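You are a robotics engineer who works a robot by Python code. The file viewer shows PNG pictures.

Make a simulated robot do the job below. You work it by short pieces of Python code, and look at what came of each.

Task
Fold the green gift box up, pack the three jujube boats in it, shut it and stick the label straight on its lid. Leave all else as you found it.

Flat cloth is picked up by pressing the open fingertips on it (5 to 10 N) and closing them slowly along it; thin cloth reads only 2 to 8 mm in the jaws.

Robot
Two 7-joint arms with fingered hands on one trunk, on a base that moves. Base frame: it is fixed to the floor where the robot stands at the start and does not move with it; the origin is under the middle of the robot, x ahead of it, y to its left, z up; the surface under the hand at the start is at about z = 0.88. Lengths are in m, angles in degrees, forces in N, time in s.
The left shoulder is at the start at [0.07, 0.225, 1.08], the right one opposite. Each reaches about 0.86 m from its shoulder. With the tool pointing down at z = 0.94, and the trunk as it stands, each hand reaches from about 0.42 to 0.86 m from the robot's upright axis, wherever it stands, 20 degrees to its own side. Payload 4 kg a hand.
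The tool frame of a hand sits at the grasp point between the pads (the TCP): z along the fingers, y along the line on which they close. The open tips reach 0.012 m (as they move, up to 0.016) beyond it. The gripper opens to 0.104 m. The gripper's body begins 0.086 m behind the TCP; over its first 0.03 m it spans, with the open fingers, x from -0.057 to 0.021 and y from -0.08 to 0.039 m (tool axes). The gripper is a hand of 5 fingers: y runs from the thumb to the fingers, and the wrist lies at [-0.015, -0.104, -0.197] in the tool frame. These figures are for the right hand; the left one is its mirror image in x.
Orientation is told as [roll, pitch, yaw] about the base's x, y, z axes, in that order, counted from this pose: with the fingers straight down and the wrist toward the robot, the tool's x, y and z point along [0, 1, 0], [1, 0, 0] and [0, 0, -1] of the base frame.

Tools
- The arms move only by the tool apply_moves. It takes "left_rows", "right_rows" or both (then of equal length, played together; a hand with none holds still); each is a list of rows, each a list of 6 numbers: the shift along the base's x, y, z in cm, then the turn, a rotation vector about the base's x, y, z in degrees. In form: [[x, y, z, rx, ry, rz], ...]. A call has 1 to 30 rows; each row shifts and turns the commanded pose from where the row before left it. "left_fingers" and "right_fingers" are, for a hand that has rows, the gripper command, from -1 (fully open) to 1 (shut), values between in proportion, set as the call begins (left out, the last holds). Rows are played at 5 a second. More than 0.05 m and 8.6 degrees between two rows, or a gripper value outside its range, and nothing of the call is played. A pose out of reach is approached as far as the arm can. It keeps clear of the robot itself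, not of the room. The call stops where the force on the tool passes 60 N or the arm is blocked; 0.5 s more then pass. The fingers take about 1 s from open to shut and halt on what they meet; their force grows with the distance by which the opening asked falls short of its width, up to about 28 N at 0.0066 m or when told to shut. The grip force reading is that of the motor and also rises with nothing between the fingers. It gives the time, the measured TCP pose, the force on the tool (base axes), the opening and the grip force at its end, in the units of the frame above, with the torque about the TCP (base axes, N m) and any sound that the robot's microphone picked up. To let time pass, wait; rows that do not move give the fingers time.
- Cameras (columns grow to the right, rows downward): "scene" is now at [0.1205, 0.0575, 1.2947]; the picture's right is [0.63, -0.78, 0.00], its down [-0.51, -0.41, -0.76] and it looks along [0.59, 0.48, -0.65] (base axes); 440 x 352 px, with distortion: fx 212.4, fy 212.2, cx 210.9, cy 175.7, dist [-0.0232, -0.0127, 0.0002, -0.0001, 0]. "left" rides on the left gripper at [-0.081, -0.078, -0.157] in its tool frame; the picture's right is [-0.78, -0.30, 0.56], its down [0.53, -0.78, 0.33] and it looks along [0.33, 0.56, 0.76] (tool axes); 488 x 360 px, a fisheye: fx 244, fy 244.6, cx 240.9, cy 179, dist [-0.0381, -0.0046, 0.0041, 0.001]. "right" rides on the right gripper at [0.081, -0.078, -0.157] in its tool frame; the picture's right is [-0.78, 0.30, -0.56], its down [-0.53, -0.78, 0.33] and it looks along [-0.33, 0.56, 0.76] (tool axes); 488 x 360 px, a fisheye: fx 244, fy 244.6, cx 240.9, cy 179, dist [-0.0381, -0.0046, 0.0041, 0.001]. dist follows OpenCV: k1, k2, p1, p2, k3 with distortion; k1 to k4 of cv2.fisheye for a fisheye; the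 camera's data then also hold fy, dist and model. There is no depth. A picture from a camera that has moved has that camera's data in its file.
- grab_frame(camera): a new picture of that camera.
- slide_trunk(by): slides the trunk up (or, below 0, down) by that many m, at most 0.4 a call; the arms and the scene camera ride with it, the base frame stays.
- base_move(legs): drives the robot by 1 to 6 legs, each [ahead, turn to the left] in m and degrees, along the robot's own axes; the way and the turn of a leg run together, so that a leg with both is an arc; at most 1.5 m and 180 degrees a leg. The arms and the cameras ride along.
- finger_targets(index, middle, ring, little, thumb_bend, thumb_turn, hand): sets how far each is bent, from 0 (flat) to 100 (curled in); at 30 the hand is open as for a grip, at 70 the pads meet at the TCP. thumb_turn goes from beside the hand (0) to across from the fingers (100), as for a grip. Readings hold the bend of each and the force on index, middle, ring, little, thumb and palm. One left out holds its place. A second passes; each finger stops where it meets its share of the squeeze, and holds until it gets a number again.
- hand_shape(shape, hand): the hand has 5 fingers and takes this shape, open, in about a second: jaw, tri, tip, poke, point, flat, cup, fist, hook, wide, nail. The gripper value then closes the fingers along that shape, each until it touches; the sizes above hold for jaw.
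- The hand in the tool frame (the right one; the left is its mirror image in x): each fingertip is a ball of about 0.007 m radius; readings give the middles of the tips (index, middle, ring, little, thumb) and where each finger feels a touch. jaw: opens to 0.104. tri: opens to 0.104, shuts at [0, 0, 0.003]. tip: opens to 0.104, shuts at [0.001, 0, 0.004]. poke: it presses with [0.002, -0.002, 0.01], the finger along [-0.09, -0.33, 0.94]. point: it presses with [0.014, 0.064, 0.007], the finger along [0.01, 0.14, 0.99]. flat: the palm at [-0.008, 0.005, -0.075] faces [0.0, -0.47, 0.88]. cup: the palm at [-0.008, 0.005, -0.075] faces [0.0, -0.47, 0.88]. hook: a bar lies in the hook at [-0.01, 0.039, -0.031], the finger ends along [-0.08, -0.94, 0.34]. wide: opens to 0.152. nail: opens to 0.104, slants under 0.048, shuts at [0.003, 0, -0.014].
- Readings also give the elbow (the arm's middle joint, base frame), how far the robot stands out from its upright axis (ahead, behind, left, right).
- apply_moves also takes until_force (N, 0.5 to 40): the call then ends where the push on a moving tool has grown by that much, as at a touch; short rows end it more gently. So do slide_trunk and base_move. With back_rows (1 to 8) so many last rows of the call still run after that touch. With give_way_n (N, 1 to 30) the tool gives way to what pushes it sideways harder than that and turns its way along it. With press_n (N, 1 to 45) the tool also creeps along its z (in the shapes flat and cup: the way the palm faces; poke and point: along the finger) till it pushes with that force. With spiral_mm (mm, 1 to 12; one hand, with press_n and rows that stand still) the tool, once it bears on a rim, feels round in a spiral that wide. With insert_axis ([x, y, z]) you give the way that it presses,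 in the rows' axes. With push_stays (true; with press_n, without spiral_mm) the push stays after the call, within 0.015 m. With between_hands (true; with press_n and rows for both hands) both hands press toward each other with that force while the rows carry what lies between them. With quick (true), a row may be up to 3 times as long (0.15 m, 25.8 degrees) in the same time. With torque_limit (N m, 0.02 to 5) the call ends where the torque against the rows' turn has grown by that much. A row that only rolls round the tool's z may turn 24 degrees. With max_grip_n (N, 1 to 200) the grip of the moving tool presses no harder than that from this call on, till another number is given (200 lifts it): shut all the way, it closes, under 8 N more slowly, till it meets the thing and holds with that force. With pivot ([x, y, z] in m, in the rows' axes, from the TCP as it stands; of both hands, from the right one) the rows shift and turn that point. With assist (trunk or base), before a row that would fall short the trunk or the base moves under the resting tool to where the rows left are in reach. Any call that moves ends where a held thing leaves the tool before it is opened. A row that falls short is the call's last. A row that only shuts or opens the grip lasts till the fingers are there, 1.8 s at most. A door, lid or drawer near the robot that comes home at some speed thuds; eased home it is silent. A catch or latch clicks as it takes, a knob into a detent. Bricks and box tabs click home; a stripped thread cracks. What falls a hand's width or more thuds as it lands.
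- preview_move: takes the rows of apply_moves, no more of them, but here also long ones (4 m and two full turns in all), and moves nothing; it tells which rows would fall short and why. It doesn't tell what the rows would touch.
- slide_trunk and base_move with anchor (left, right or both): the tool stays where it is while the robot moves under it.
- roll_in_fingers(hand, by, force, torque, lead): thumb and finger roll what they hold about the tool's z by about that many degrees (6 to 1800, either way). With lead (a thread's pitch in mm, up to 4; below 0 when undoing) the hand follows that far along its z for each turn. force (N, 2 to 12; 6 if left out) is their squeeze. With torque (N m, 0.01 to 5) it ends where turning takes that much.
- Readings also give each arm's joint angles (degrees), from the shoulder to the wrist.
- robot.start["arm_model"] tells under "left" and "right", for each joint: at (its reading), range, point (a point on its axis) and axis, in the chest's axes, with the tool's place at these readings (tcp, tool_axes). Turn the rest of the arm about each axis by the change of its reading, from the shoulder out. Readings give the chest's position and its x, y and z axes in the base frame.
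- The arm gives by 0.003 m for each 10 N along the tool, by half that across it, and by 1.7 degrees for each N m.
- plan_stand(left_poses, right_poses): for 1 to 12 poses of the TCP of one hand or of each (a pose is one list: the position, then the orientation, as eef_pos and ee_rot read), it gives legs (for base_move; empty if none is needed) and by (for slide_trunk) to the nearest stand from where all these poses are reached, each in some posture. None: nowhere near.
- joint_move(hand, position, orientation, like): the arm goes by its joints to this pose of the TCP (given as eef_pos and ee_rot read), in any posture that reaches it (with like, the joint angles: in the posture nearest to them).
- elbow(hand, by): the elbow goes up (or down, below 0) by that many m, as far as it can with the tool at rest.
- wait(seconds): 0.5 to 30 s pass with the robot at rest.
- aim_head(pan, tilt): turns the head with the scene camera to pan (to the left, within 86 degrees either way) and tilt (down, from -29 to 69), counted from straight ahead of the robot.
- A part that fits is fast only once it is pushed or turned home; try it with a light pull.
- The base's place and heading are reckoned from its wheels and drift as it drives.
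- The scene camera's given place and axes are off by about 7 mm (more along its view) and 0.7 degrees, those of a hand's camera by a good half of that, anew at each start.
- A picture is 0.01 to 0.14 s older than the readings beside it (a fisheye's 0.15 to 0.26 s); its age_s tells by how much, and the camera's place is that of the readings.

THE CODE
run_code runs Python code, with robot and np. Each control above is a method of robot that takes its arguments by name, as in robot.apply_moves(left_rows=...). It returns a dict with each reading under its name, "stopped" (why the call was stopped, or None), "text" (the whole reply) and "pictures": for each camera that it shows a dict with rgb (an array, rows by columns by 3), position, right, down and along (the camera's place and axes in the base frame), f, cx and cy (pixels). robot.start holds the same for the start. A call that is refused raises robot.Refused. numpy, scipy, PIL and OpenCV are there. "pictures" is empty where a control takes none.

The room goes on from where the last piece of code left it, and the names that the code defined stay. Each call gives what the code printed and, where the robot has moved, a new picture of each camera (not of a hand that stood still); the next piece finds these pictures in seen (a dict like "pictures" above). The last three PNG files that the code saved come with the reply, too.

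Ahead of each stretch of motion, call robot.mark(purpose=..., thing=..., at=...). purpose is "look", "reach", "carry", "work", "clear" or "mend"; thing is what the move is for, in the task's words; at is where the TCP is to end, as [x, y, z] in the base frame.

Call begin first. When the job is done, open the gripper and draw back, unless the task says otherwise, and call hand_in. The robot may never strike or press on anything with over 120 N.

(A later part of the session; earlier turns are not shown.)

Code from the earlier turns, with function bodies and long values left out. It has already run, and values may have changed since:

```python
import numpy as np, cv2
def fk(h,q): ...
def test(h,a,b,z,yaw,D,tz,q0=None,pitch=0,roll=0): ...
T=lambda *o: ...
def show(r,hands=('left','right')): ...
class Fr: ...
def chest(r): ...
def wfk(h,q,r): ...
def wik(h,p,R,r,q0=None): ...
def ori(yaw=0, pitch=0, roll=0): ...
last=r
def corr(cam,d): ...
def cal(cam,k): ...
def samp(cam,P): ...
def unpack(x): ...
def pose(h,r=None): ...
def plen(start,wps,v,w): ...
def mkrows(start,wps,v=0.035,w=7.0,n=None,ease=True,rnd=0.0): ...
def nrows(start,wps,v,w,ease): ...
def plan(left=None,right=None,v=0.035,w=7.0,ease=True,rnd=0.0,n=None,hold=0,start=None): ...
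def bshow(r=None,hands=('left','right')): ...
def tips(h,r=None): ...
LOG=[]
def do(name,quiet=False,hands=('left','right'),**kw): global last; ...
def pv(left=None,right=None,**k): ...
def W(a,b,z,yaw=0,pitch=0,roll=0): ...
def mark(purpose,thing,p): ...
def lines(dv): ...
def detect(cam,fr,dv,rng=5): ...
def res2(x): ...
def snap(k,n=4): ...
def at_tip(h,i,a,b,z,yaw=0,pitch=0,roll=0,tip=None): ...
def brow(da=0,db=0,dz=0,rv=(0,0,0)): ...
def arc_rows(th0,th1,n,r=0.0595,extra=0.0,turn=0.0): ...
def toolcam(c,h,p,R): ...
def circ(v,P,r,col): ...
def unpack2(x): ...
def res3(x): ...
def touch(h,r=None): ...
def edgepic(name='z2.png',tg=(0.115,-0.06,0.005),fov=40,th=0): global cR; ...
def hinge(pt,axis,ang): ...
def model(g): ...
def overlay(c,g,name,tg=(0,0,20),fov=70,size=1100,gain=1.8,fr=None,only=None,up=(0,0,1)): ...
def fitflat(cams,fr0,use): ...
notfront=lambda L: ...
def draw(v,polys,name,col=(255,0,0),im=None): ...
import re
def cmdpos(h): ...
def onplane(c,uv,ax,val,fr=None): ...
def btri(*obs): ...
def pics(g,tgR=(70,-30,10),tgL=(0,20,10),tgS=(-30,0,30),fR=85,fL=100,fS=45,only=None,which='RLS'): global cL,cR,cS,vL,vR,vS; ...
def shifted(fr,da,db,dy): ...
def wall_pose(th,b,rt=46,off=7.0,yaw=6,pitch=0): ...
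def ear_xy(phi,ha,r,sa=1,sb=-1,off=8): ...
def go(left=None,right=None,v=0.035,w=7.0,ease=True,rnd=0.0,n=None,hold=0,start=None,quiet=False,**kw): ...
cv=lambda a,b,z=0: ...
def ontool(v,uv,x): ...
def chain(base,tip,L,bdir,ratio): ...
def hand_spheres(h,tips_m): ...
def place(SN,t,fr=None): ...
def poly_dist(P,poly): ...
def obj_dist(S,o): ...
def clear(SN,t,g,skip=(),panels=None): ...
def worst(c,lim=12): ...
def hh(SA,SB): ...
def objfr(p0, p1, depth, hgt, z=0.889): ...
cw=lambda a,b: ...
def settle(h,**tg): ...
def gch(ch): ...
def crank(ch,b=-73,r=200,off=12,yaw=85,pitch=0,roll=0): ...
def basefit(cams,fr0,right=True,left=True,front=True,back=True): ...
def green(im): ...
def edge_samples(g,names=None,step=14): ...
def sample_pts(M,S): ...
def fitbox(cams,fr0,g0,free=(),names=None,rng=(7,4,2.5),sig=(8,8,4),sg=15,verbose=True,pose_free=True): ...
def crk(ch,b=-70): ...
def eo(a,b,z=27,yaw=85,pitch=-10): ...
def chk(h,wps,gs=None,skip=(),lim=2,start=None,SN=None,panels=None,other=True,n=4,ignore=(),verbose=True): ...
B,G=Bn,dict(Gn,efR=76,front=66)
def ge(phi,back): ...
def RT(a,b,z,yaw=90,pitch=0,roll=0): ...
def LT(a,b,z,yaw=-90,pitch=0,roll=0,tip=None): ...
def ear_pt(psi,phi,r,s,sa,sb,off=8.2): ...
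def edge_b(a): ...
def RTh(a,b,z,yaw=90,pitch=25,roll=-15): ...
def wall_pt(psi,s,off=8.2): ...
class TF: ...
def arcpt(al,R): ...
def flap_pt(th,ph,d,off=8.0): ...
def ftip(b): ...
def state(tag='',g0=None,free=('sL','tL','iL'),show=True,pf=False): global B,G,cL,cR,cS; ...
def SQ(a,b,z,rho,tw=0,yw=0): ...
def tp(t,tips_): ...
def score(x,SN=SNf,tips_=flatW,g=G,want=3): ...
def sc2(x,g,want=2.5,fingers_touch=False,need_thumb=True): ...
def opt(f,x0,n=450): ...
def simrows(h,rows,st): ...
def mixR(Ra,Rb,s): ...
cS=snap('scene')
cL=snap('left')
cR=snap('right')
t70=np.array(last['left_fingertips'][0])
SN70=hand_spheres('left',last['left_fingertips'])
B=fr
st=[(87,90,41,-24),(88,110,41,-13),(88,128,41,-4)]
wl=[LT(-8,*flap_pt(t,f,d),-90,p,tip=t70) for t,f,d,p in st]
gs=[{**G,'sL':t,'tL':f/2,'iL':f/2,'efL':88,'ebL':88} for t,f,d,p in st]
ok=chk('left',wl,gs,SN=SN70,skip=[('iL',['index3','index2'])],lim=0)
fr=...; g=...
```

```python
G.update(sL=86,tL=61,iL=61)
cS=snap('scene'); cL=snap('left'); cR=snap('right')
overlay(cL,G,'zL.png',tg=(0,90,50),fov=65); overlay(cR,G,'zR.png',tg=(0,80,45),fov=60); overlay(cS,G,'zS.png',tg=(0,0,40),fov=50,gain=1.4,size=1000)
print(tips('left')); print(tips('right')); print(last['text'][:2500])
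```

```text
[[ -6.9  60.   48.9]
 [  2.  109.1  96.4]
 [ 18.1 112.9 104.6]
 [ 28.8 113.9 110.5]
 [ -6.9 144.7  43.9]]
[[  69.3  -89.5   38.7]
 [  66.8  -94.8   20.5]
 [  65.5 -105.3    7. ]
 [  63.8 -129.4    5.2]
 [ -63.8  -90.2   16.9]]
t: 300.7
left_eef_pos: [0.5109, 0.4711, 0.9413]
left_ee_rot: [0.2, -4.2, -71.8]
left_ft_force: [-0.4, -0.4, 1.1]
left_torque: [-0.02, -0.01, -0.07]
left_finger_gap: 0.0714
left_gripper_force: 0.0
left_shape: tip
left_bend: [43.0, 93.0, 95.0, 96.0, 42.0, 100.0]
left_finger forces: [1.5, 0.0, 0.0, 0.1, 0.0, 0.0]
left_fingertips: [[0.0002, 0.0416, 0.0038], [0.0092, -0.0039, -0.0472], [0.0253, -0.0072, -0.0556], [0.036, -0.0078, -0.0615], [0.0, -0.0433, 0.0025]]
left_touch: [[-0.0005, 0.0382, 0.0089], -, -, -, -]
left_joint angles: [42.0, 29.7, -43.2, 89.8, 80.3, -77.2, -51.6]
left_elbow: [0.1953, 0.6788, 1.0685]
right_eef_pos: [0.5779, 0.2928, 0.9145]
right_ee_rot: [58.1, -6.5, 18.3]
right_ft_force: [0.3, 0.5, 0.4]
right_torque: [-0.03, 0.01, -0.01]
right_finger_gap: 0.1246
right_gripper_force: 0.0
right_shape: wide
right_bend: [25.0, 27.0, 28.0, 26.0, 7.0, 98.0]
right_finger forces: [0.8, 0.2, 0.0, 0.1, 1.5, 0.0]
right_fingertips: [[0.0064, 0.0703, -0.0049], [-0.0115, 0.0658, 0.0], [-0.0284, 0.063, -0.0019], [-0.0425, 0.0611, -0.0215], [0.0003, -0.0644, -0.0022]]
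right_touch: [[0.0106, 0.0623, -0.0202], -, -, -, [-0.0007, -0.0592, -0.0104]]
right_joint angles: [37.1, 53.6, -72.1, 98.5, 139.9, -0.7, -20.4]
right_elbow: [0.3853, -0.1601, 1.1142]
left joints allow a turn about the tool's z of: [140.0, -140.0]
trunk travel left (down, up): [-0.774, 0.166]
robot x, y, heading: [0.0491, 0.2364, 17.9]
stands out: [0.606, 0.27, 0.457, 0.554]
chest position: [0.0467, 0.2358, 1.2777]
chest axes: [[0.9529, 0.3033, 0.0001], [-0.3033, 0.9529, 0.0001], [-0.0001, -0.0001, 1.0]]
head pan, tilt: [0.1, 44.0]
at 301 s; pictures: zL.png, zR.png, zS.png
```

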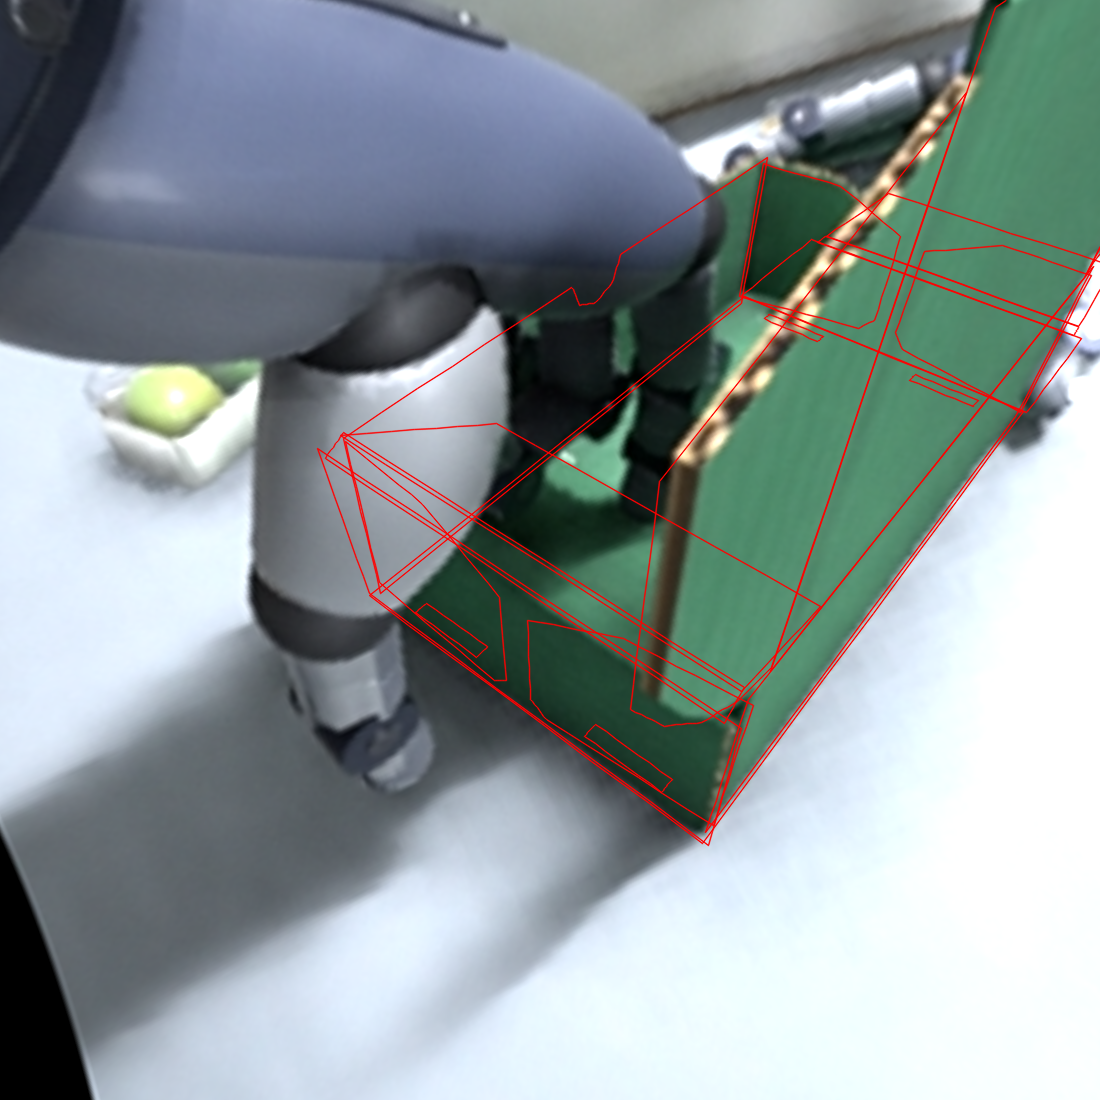

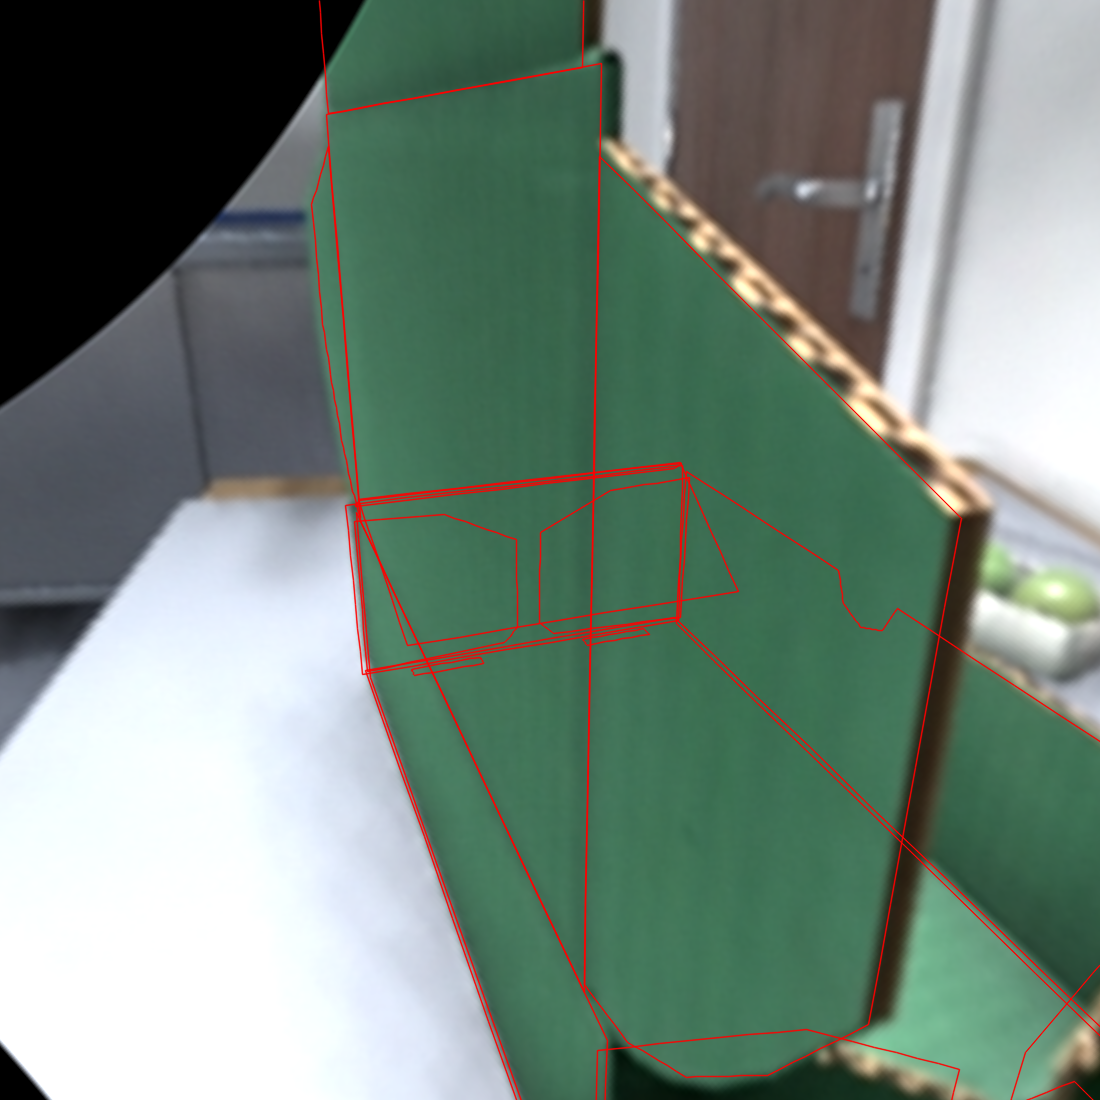

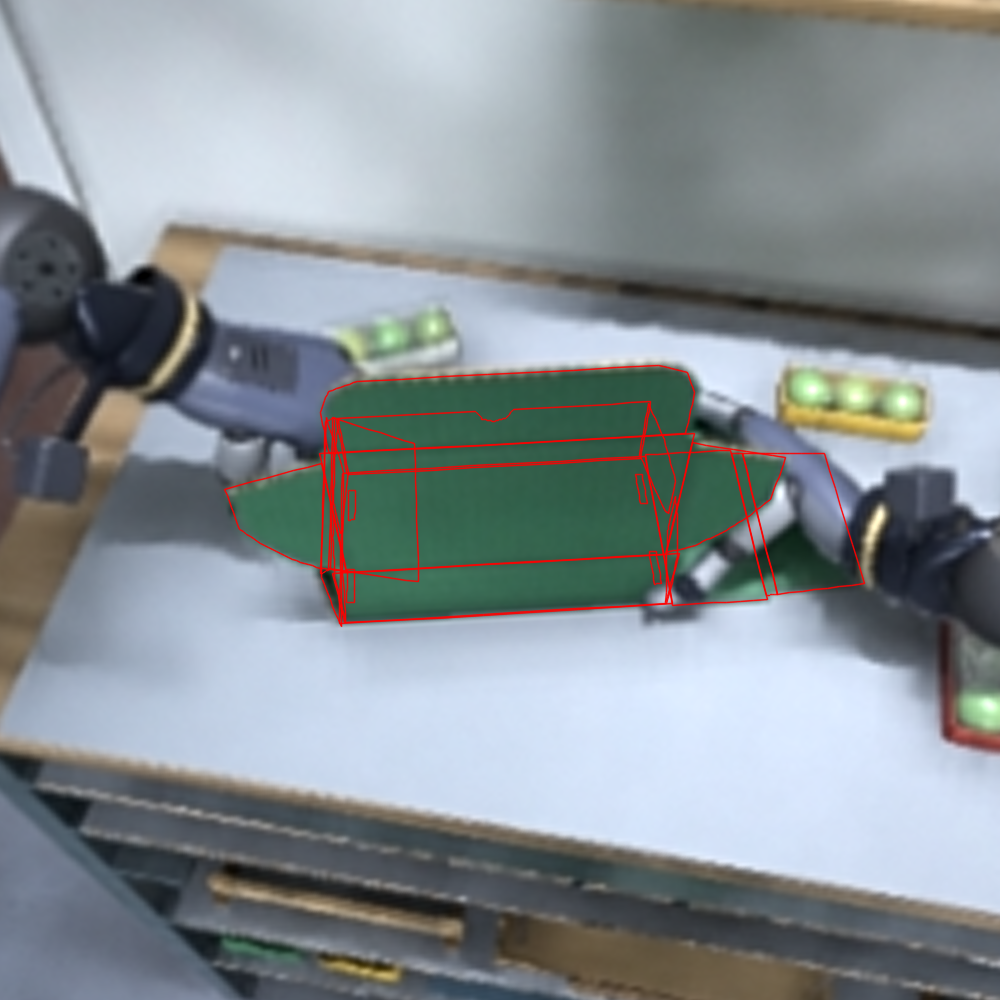

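```python
def tp_tip(op):
    t=np.array(last['left_fingertips']).copy(); t[0]=[0.0,op/2000+0.007,0.004]; t[4]=[0,-op/2000-0.0075,0.003]; return t
S=hand_spheres('left',tp_tip(10))
print(type(S),len(S)); 
try:
    print(S[0][:3] if len(S)>3 else [np.shape(x) for x in S])
except Exception as e: print(e)
for op,b,z,ph in [(70,101.7,49.6,122),(40,88,45,135),(25,95,38,155),(10,101,34,180),(10,101,30,180)]:
    SN=hand_spheres('left',tp_tip(op)); g=dict(G,sL=86,tL=ph/2,iL=ph/2)
    p=W(-7,b,z,-90,0,0)
    c=clear(SN,p,g,(),None)
    print(op,b,z,worst(c,10))
print(flap_pt(86,122,41),flap_pt(86,135,44),flap_pt(86,155,36),flap_pt(88,180,28))
```

```text
<class 'tuple'> 2
[(164, 4), (164,)]
70 101.7 49.6 {'iL': (-1.7, 'index3')}
40 88 45 {'sL': (2.1, 'thumb3'), 'tL': (3.4, 'thumb3'), 'iL': (4.2, 'index3'), 'ebL': (4.8, 'thumb3'), 'efL': (9.1, 'thumb3')}
25 95 38 {'sL': (2.1, 'thumb3'), 'iL': (2.5, 'index3'), 'tL': (3.8, 'thumb2'), 'ebL': (4.3, 'thumb3'), 'efL': (8.6, 'thumb3')}
10 101 34 {'iL': (-0.1, 'middle2'), 'tL': (0.2, 'middle2'), 'sL': (0.8, 'thumb3'), 'ebL': (2.8, 'thumb3'), 'efL': (7.6, 'thumb3')}
10 101 30 {'tL': (-3.2, 'middle2'), 'iL': (-3.1, 'middle2'), 'sL': (1.1, 'thumb3'), 'ebL': (2.8, 'thumb3'), 'efL': (7.5, 'thumb3')}
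[61.38074853 51.10088011] [62.4653265  39.72824777] [75.99816452 33.74918564] [89.10522546 31.91832422]
at 301 s; pictures: none, as the robot has not moved
```

```python
mark('work','left side wall of the green gift box',W(-7,100,36,-90,0,0))
gv=lambda op,full=104: float(np.clip(1-2*op/full,-1,1))
def rep(h,r=None):
    r=r or last; p,R=pose(h,r)
    print(h,'tcp',(B.l(p)*1000).round(1),'F',np.round(B.R.T@np.array(r[h+'_ft_force']),1),'gap',r[h+'_finger_gap'],'ff',r.get(h+'_finger forces'),'stop',r['stopped'])
    snd=[l for l in r['text'].split('\n') if 'sound' in l.lower() or 'click' in l.lower() or 'heard' in l.lower()]
    if snd: print('SOUND',snd)
r=go(left=[W(-7,89.5,45,-90,0,0)],n=3,quiet=True,left_fingers=gv(39),max_grip_n=14)
rep('left'); print(tips('left')[[0,4]])
if last['left_finger forces'][0]<6 and abs(last['left_ft_force'][2])<6:
    r=go(left=[W(-7,96,38.5,-90,0,0)],n=3,quiet=True,left_fingers=gv(23))
    rep('left'); print(tips('left')[[0,4]]); rep('right')
```

```text
left tcp [-7.6 90.7 41.8] F [ 0.9 -0.6  2.2] gap 0.0486 ff [1.5, 0.0, 0.0, 0.1, 0.1, 0.0] stop None
[[ -7.4  58.3  38.3]
 [ -7.7 119.7  40.1]]
left tcp [-7.4 98.7 38.9] F [-0.2  2.5  0.9] gap 0.0235 ff [2.9, 0.1, 0.0, 0.1, 5.5, 0.0] stop None
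[[ -8.2  85.   36.7]
 [ -8.4 109.8  37.6]]
right tcp [  0.8 -88.9  22.9] F [ 0.4 -0.9  0. ] gap 0.1223 ff [1.1, 0.5, 0.1, 0.3, 1.9, 0.1] stop None
at 303 s; pictures: scene, left
```

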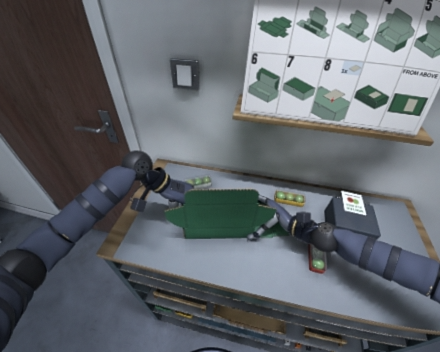

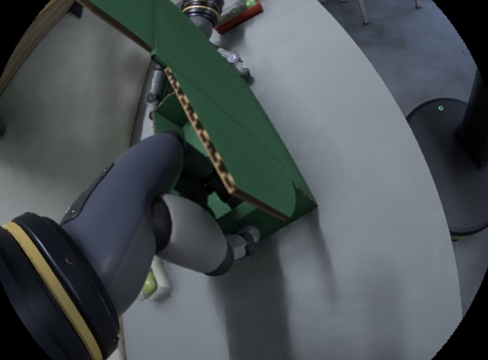

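```python
print(touch('left'))
G.update(sL=90,tL=82,iL=82)
cS=snap('scene'); cL=snap('left'); cR=snap('right')
overlay(cL,G,'zL.png',tg=(0,90,40),fov=50); overlay(cR,G,'zR.png',tg=(20,40,30),fov=70)
```

```text
[(0, 'box', [-9.0, 91.3, 36.4], 'rel', [-0.8, 6.3, -0.3]), (4, 'box', [-9.1, 103.8, 38.7], 'rel', [-0.8, -6.0, 1.1])]
at 303 s; pictures: zL.png, zR.png
```

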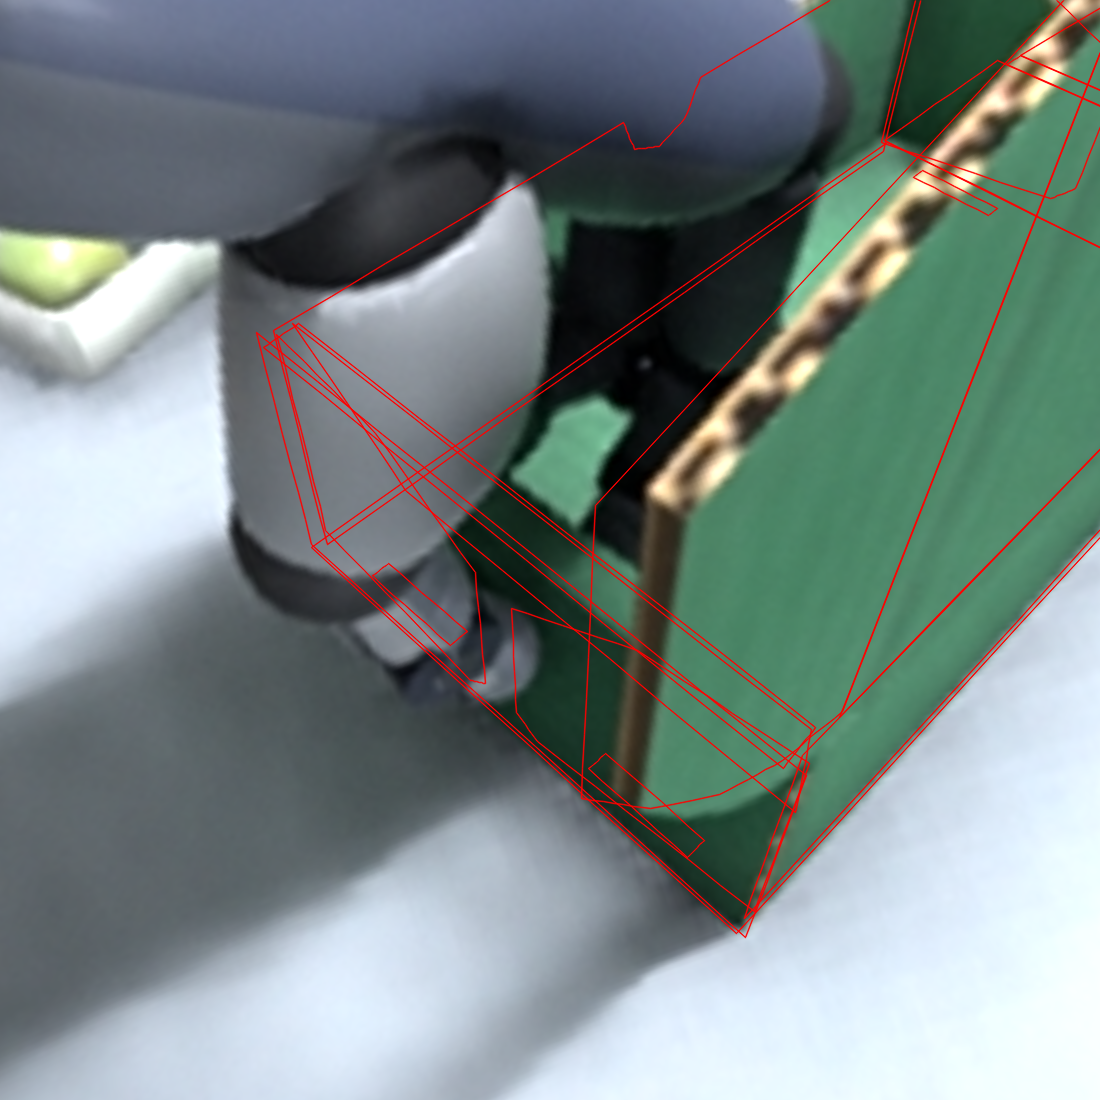

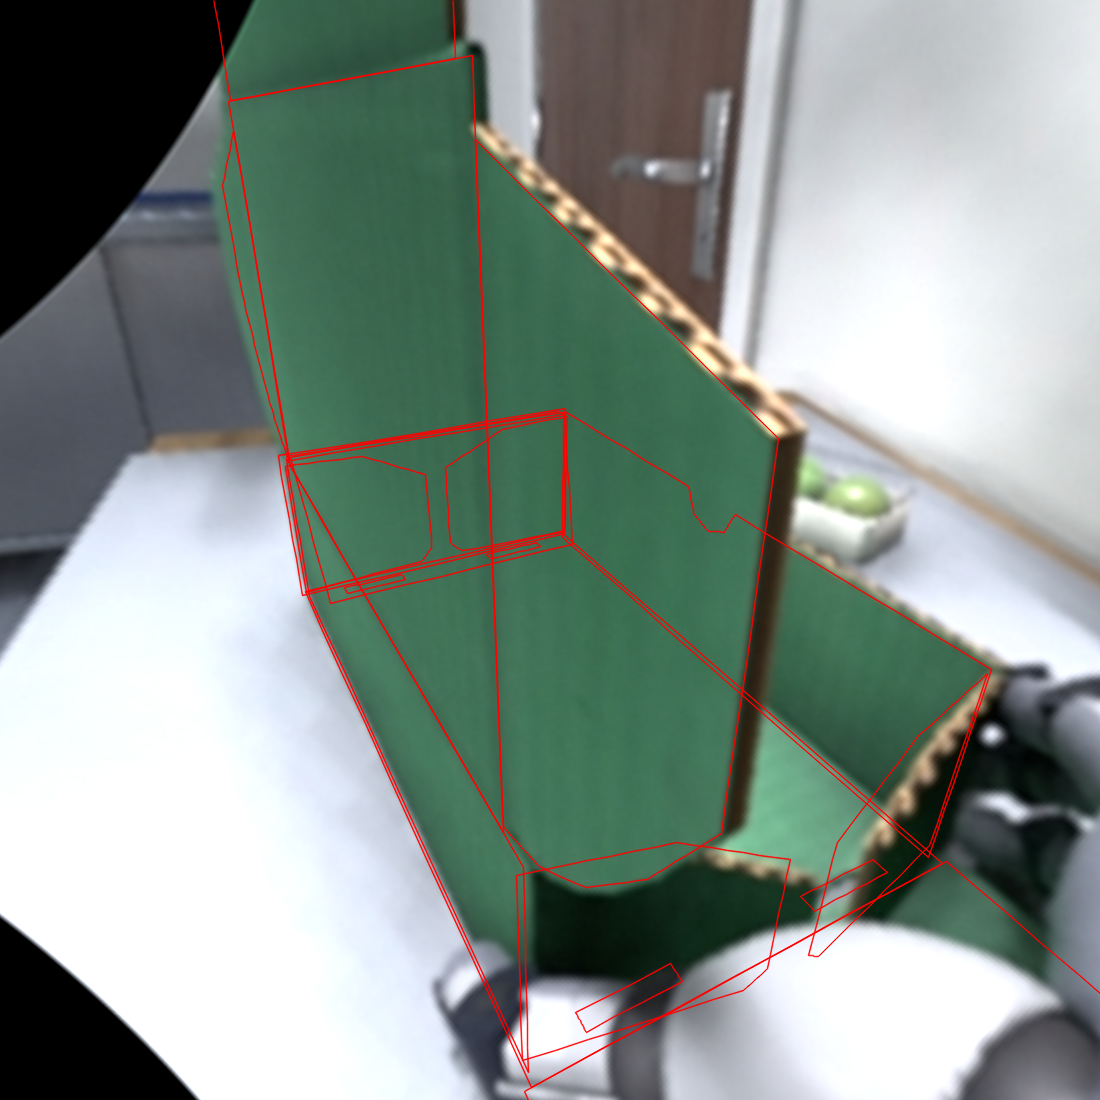

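```python
r=go(left=[W(-7,100,36.5,-90,0,0)],n=2,hold=2,quiet=True,left_fingers=1.0,max_grip_n=14)
rep('left'); print(touch('left')); print(r['text'][:600])
```

```text
left tcp [-6.2 98.3 39.9] F [-0.6  3.3  5.6] gap 0.0156 ff [8.6, 0.0, 0.0, 0.0, 11.8, 0.0] stop None
[(0, 'box', [-6.9, 91.7, 37.0], 'rel', [0.3, 5.6, 0.3]), (4, 'box', [-6.8, 102.3, 39.0], 'rel', [0.3, -6.3, -0.2])]
t: 304.6
left_eef_pos: [0.5128, 0.4681, 0.9316]
left_ee_rot: [-0.2, -0.3, -71.8]
left_ft_force: [-1.6, 2.9, 5.6]
left_mean force: [-1.99, 2.79, 5.87]
left_torque: [0.0, -0.02, 0.01]
left_finger_gap: 0.0156
left_gripper_force: 13.7
left_shape: tip
left_bend: [67.0, 100.0, 100.0, 100.0, 66.0, 100.0]
left_finger forces: [8.6, 0.0, 0.0, 0.0, 11.8, 0.0]
left_fingertips: [[-0.001, 0.0122, 0.0032], [0.009, -0.002, -0.059], [0.0261, -0.0042, -0.064], [0.0368, -0.005, -0.0719], [-0.001, -0.0103, 0.0007]]
left_touch: [[-0.0007, 0.0066, 0.0029], -, -, -, [-0.0007, -0.004, 0.0009]]
left_joint angles: [43.
at 305 s; pictures: scene, left
```

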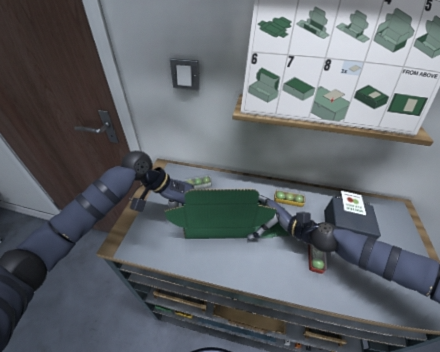

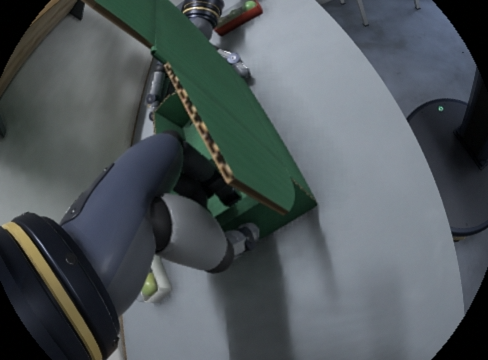

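```python
print((B.l(cmdpos('left')[0])*1000).round(1))
r=do('apply_moves',quiet=True,left_rows=[brow(db=1.5),brow(db=1.5),[0]*6,[0]*6])
rep('left'); print(touch('left'))
print([l for l in r['text'].split('\n') if not re.match(r'(left_|right_|t:|robot|chest|stands|head|trunk|left joints)',l)])
```

```text
[-6.3 97.8 36.4]
left tcp [-6.3 99.4 37.7] F [-1.2 -0.7  6.1] gap 0.0154 ff [11.1, 0.0, 0.1, 0.0, 9.8, 0.0] stop None
[(0, 'box', [-7.3, 91.1, 34.0], 'rel', [-0.4, 4.0, -0.6]), (4, 'box', [-7.4, 102.5, 37.0], 'rel', [-0.2, -4.9, -0.0])]
[]
at 306 s; pictures: scene
```

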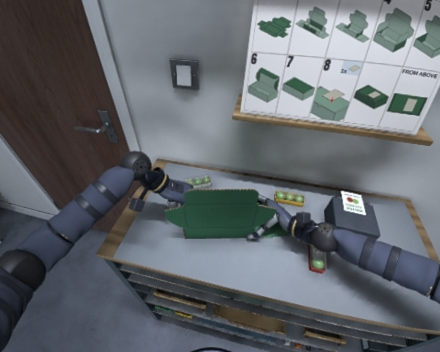

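```python
G.update(sL=90,tL=88,iL=88)
cS=snap('scene'); cL=snap('left'); cR=snap('right')
fr,g=fitbox([cR,cS,cL],B,G,free=('sL','front','back'),rng=(7,4,2.5),pose_free=True)
overlay(cL,g,'zL.png',tg=(-20,100,30),fov=42,fr=fr); overlay(cR,g,'zR.png',tg=(20,-60,30),fov=80,fr=fr)
print(tips('left')[[0,4]])
```

```text
edges 196 med 1.2 shift [-0.5 -2.1  0.4] sd [0.2 0.3 0.1 0.5 0.5 0.1] {'sL': 83.4, 'front': 91.4, 'back': 88.7}
[[ -6.9  87.1  34.6]
 [ -7.2 107.4  37. ]]
at 306 s; pictures: zL.png, zR.png
```

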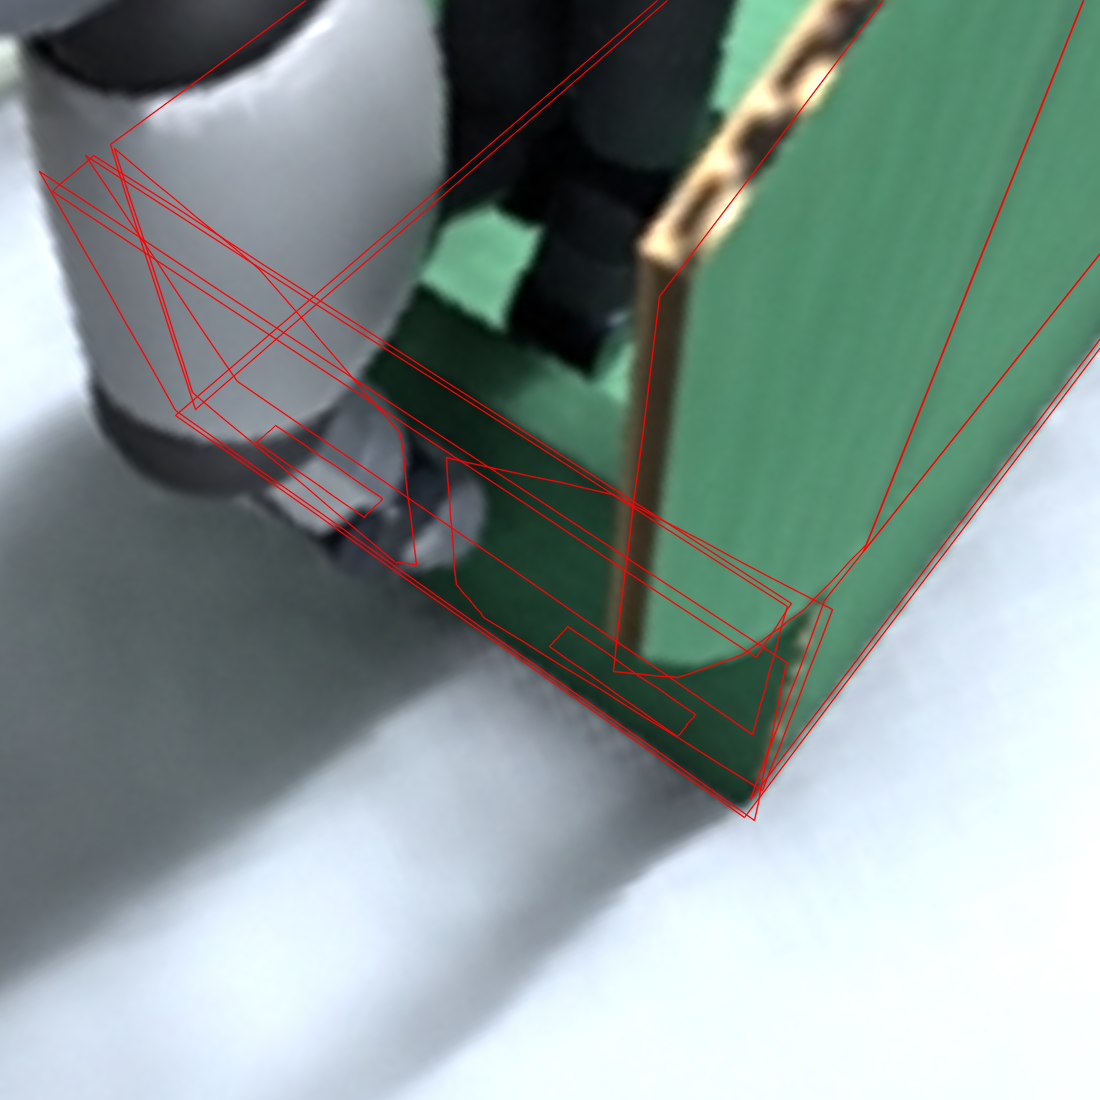

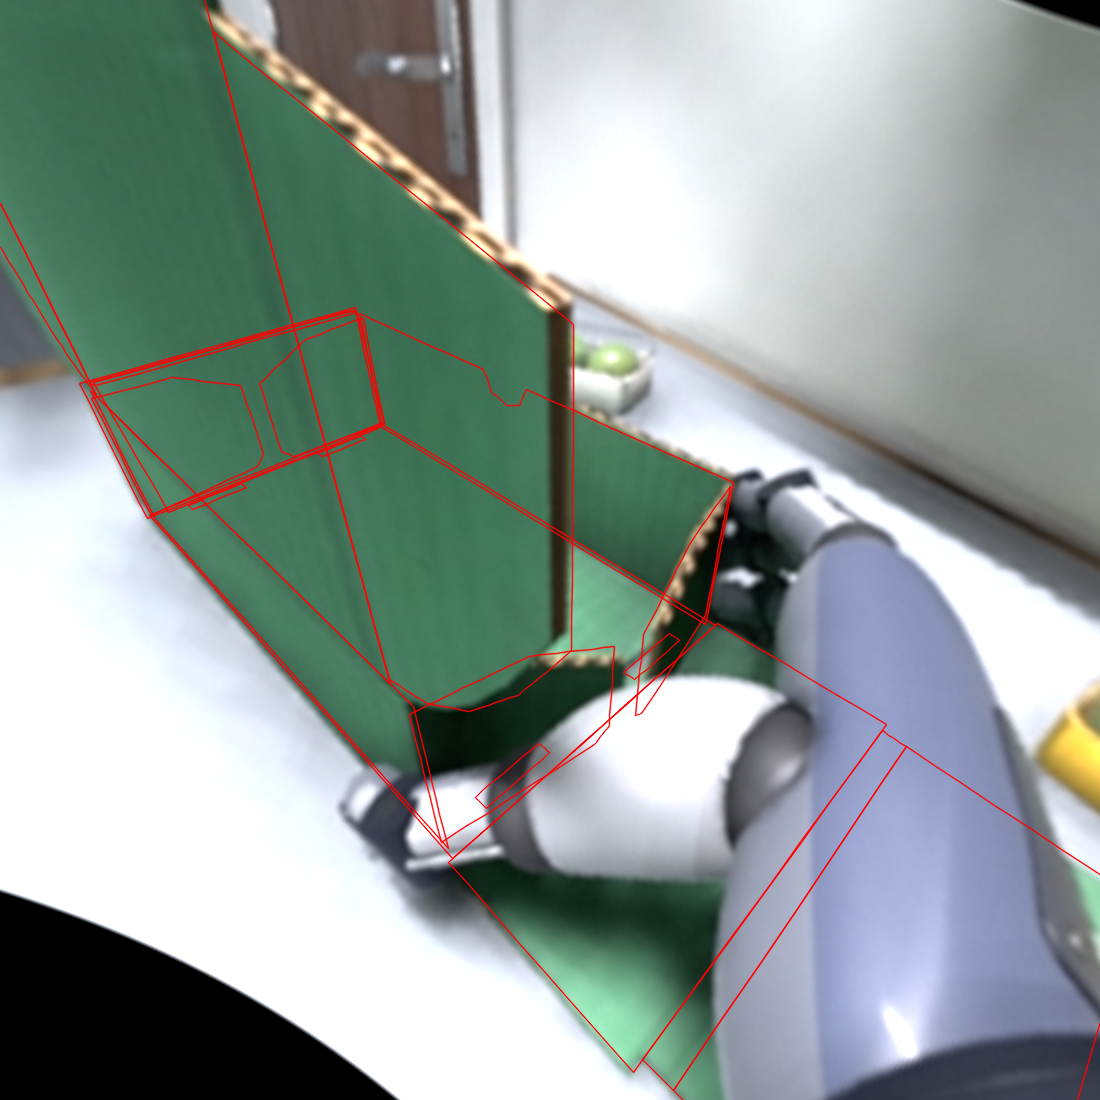

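```python
def extra(r): return [l for l in r['text'].split('\n') if not re.match(r'(left_|right_|t:|robot x|chest|stands|head|trunk|left joints|right joints)',l)]
r=do('apply_moves',quiet=True,left_rows=[[0]*6]*7,press_n=16,insert_axis=[0,0,-1])
rep('left'); print(touch('left')); print(extra(r)); print(tips('left')); print(r['text'][:300])
```

```text
left tcp [-6.6 98.2 36.2] F [-0.5  1.5 15.4] gap 0.0156 ff [11.7, 0.2, 0.0, 0.0, 13.0, 0.0] stop None
[(0, 'box', [-7.1, 90.4, 33.5], 'rel', [0.8, 3.6, 0.4]), (4, 'box', [-7.3, 100.6, 35.3], 'rel', [0.2, -5.6, -0.2])]
[]
[[ -7.9  86.8  33.1]
 [  2.3 100.9  95.2]
 [ 19.4 103.2 100.2]
 [ 30.1 104.1 108.1]
 [ -7.5 106.2  35.5]]
t: 307.5
left_eef_pos: [0.5124, 0.4679, 0.9279]
left_ee_rot: [0.1, -0.7, -71.7]
left_ft_force: [-1.0, 1.3, 15.4]
left_mean force: [-1.02, 0.91, 13.24]
left_torque: [-0.04, -0.02, 0.03]
left_finger_gap: 0.0156
left_gripper_force: 13.6
left_shape: tip
left_bend: [68.0, 100.0, 100.0, 100.0, 66.0, 100.0
at 308 s; pictures: scene
```

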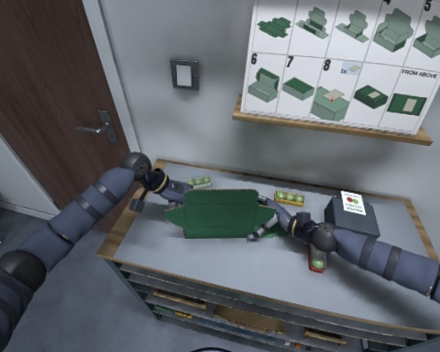

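```python
print([k for k in last.keys() if not k.startswith(('left_','right_'))])
print(type(LOG),len(LOG),type(LOG[-1]))
G.update(sL=90,tL=90,iL=90)
cS=snap('scene'); cL=snap('left',8); cR=snap('right')
fr,g=fitbox([cR,cS,cL],B,G,free=('front','back'),rng=(7,4,2.5),pose_free=True)
overlay(cL,g,'zL.png',tg=(-25,100,35),fov=36,fr=fr,gain=2.5,only=['sL','tL','iL','floor']); overlay(cL,g,'zL2.png',tg=(-25,100,35),fov=36,fr=fr,gain=2.5,only=[])
print(list(model(G).keys()) if isinstance(model(G),dict) else type(model(G)))
```

```text
['stopped', 'text', 't', "left joints allow a turn about the tool's z of", 'trunk travel left (down, up)', 'robot x, y, heading', 'stands out', 'chest position', 'chest axes', 'head pan, tilt', 'pictures']
<class 'list'> 126 <class 'tuple'>
edges 192 med 0.84 shift [ 0.1 -1.5  0.3] sd [0.1 0.3 0.1 0.5 0.1] {'front': 90.9, 'back': 88.7}
['base', 'front', 'back', 'lid', 'flap', 'efL', 'ebL', 'wL', 'sL', 'tL', 'iL', 'slotL1', 'slotL-1', 'efR', 'ebR', 'wR', 'sR', 'tR', 'iR', 'slotR1', 'slotR-1']
at 308 s; pictures: zL.png, zL2.png
```

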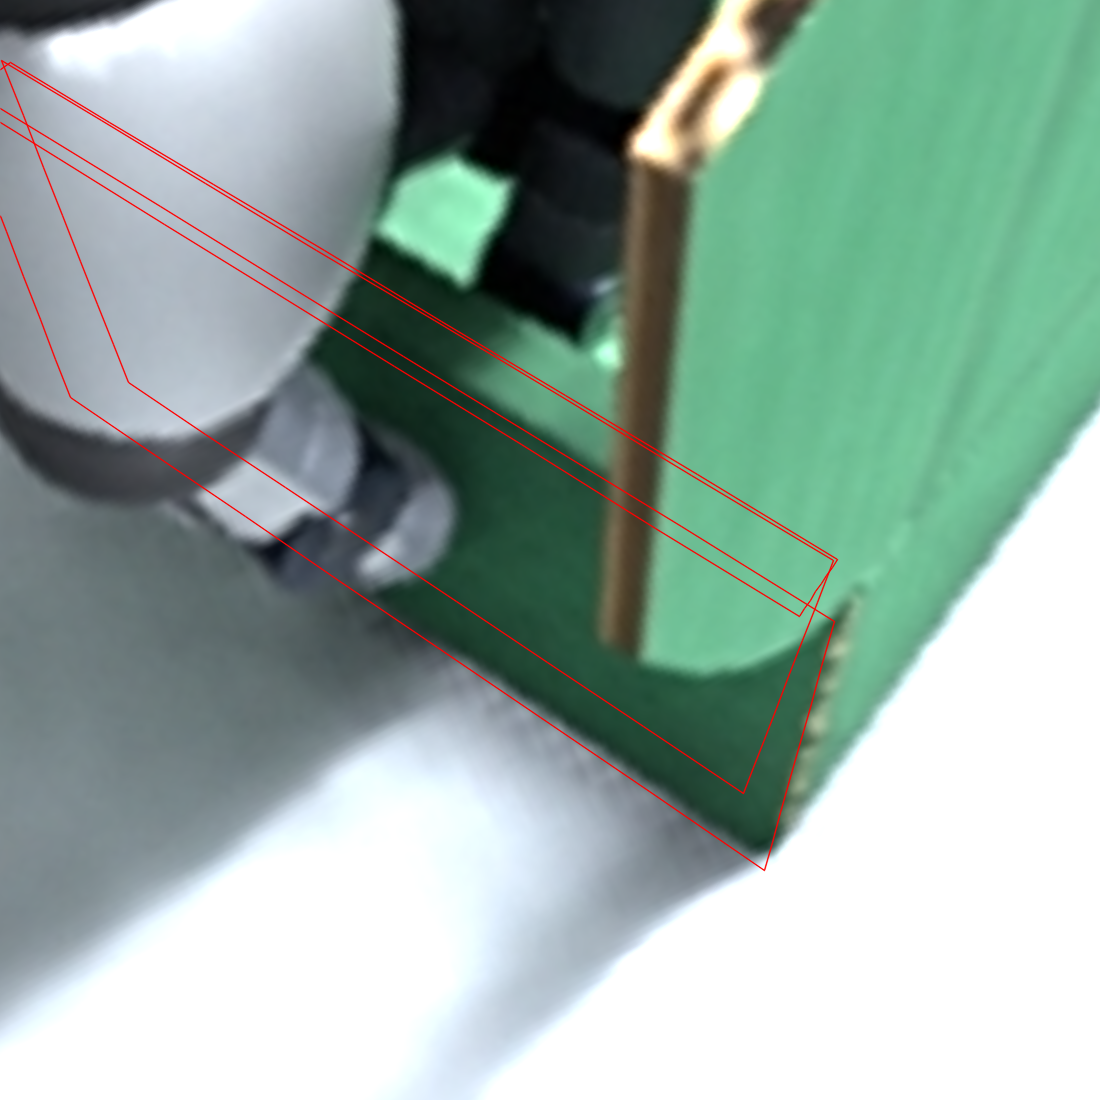

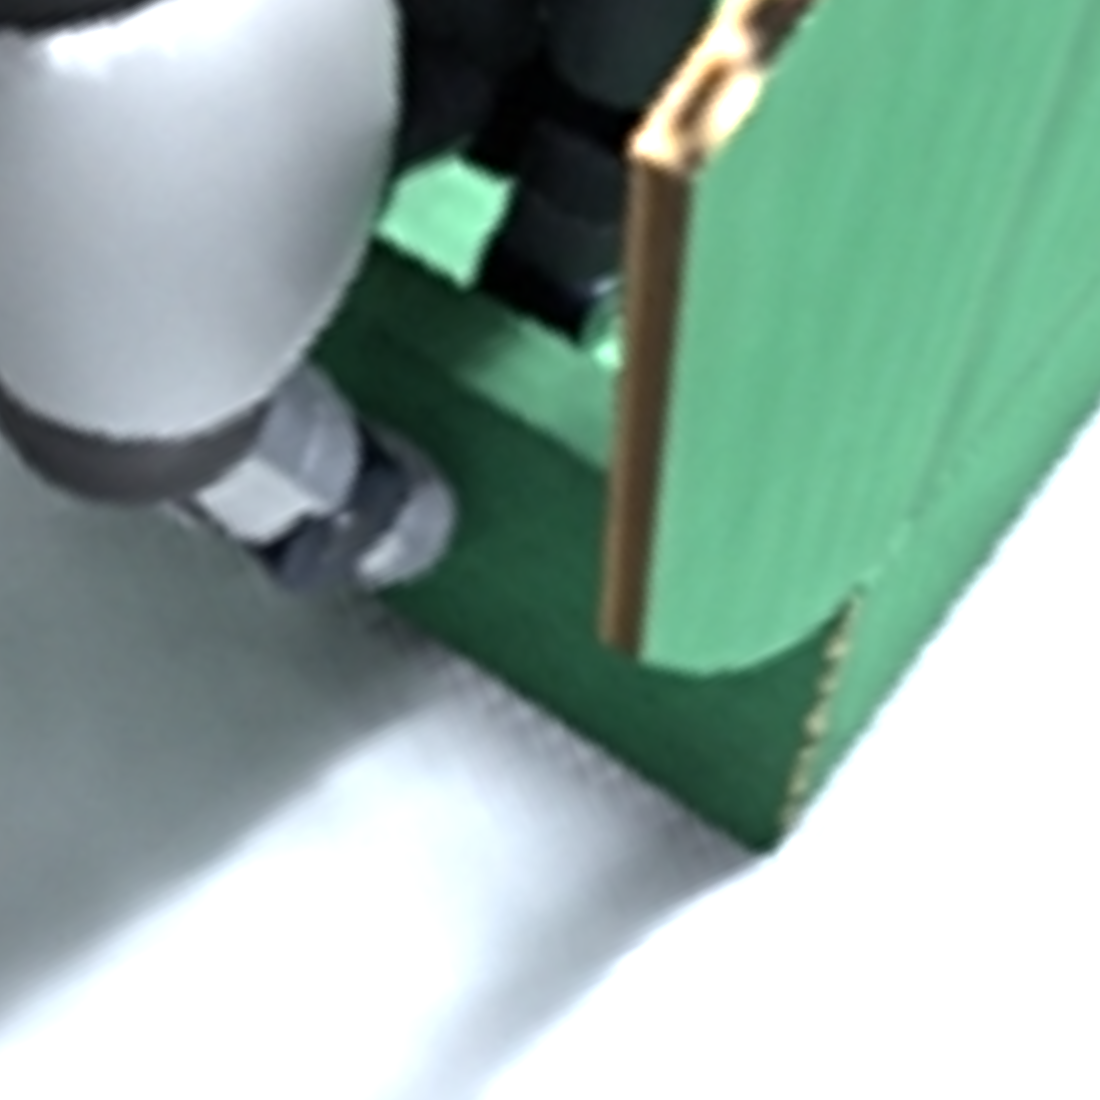

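```python
SN=hand_spheres('left',last['left_fingertips']); S,N=place(SN,pose('left'))[:2] if isinstance(place(SN,pose('left')),tuple) else (None,None)
P=np.array([B.l(s[:3])*1000 for s in S]); 
for nm in ['middle1','middle2','middle3','ring1','ring2','ring3','index1','index2','thumb2']:
    m=N==nm
    if m.any(): print(nm,np.c_[P[m],S[m,3]*1000].round(0).tolist())
for dz in (0,-4,-8,-12):
    p,R=pose('left'); print(dz,worst(clear(SN,(p+[0,0.002,dz/1000],R),G,(),None),8))
```

```text
middle1 [[20436.0, 59415.0, 116756.0, 10000.0], [20846.0, 60323.0, 110688.0, 10000.0], [21255.0, 61230.0, 104620.0, 10000.0], [21664.0, 62138.0, 98552.0, 10000.0], [22073.0, 63046.0, 92484.0, 10000.0], [22482.0, 63953.0, 86416.0, 10000.0], [22891.0, 64861.0, 80348.0, 10000.0], [23300.0, 65769.0, 74280.0, 10000.0], [23710.0, 66676.0, 68212.0, 10000.0]]
middle2 [[23710.0, 66676.0, 68212.0, 10000.0], [25996.0, 73196.0, 70501.0, 9750.0], [28283.0, 79716.0, 72790.0, 9500.0], [30570.0, 86236.0, 75079.0, 9250.0], [32856.0, 92756.0, 77368.0, 9000.0]]
middle3 [[32856.0, 92756.0, 77368.0, 8500.0], [33112.0, 93815.0, 85831.0, 7750.0], [33369.0, 94873.0, 94295.0, 7000.0]]
ring1 [[40362.0, 55952.0, 118754.0, 10000.0], [40644.0, 57375.0, 112343.0, 10000.0], [40927.0, 58798.0, 105932.0, 10000.0], [41210.0, 60222.0, 99521.0, 10000.0], [41492.0, 61645.0, 93110.0, 10000.0], [41775.0, 63069.0, 86700.0, 10000.0], [42058.0, 64492.0, 80289.0, 10000.0], [42341.0, 65915.0, 73878.0, 10000.0]]
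ring2 [[42341.0, 65915.0, 73878.0, 10000.0], [44143.0, 71973.0, 76253.0, 9750.0], [45946.0, 78031.0, 78628.0, 9500.0], [47749.0, 84088.0, 81003.0, 9250.0], [49552.0, 90146.0, 83378.0, 9000.0]]
ring3 [[49552.0, 90146.0, 83378.0, 8500.0], [49924.0, 90876.0, 91338.0, 7750.0], [50296.0, 91606.0, 99298.0, 7000.0]]
index1 [[1465.0, 68898.0, 115683.0, 10000.0], [2494.0, 69179.0, 109202.0, 10000.0], [3523.0, 69460.0, 102721.0, 10000.0], [4553.0, 69741.0, 96240.0, 10000.0], [5582.0, 70022.0, 89759.0, 10000.0], [6611.0, 70303.0, 83278.0, 10000.0], [7640.0, 70584.0, 76797.0, 10000.0], [8670.0, 70865.0, 70316.0, 10000.0]]
index2 [[8670.0, 70865.0, 70316.0, 10000.0], [10195.0, 72649.0, 64258.0, 9750.0], [11721.0, 74433.0, 58200.0, 9500.0], [13247.0, 76218.0, 52143.0, 9250.0], [14772.0, 78002.0, 46085.0, 9000.0]]
thumb2 [[20758.0, 125781.0, 88392.0, 11000.0], [21166.0, 123864.0, 82545.0, 10833.0], [21573.0, 121946.0, 76699.0, 10667.0], [21980.0, 120029.0, 70852.0, 10500.0], [22388.0, 118112.0, 65005.0, 10333.0], [22795.0, 116194.0, 59158.0, 10167.0], [23202.0, 114277.0, 53311.0, 10000.0]]
0 {'ebL': (-2.6, 'thumb3'), 'sL': (-2.3, 'thumb3'), 'iL': (0.8, 'index3'), 'efL': (4.4, 'thumb3'), 'tL': (4.5, 'thumb2')}
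-4 {'ebL': (-2.6, 'thumb3'), 'sL': (-2.3, 'thumb3'), 'iL': (0.8, 'index3'), 'efL': (4.4, 'thumb3'), 'tL': (5.0, 'middle2')}
-8 {'ebL': (-2.6, 'thumb3'), 'sL': (-2.3, 'thumb3'), 'iL': (0.4, 'middle2'), 'tL': (1.1, 'middle2'), 'efL': (4.3, 'thumb3')}
-12 {'iL': (-3.3, 'middle2'), 'tL': (-2.8, 'middle2'), 'ebL': (-2.6, 'thumb3'), 'sL': (-2.3, 'thumb3'), 'efL': (4.3, 'thumb3')}
at 308 s; pictures: none, as the robot has not moved
```

```python
r=do('apply_moves',quiet=True,left_rows=[brow(db=1,dz=-2),brow(db=0.5,dz=-2),brow(dz=-2),brow(dz=-2)]+[[0]*6]*5,press_n=16,insert_axis=[0,0,-1],max_grip_n=5,left_fingers=1.0)
rep('left'); print(touch('left')); print(extra(r)); print(tips('left'))
```

```text
left tcp [-6.6 97.8 30.5] F [-0.5 -3.1 14.9] gap 0.0152 ff [1.8, 13.7, 0.0, 0.0, 2.8, 0.0] stop None
[(0, 'box', [-7.0, 91.1, 26.7], 'rel', [1.3, 6.4, -1.3]), (1, 'box', [3.4, 96.1, 63.2], 'rel', [1.2, -4.7, -27.7]), (4, 'box', [-7.5, 101.6, 28.5], 'rel', [0.8, -6.3, 0.4])]
[]
[[ -8.4  84.7  27.9]
 [  2.3 100.8  90.9]
 [ 17.6 102.4  94.4]
 [ 30.  103.7 100.9]
 [ -8.3 107.9  28.2]]
at 310 s; pictures: scene, left
```

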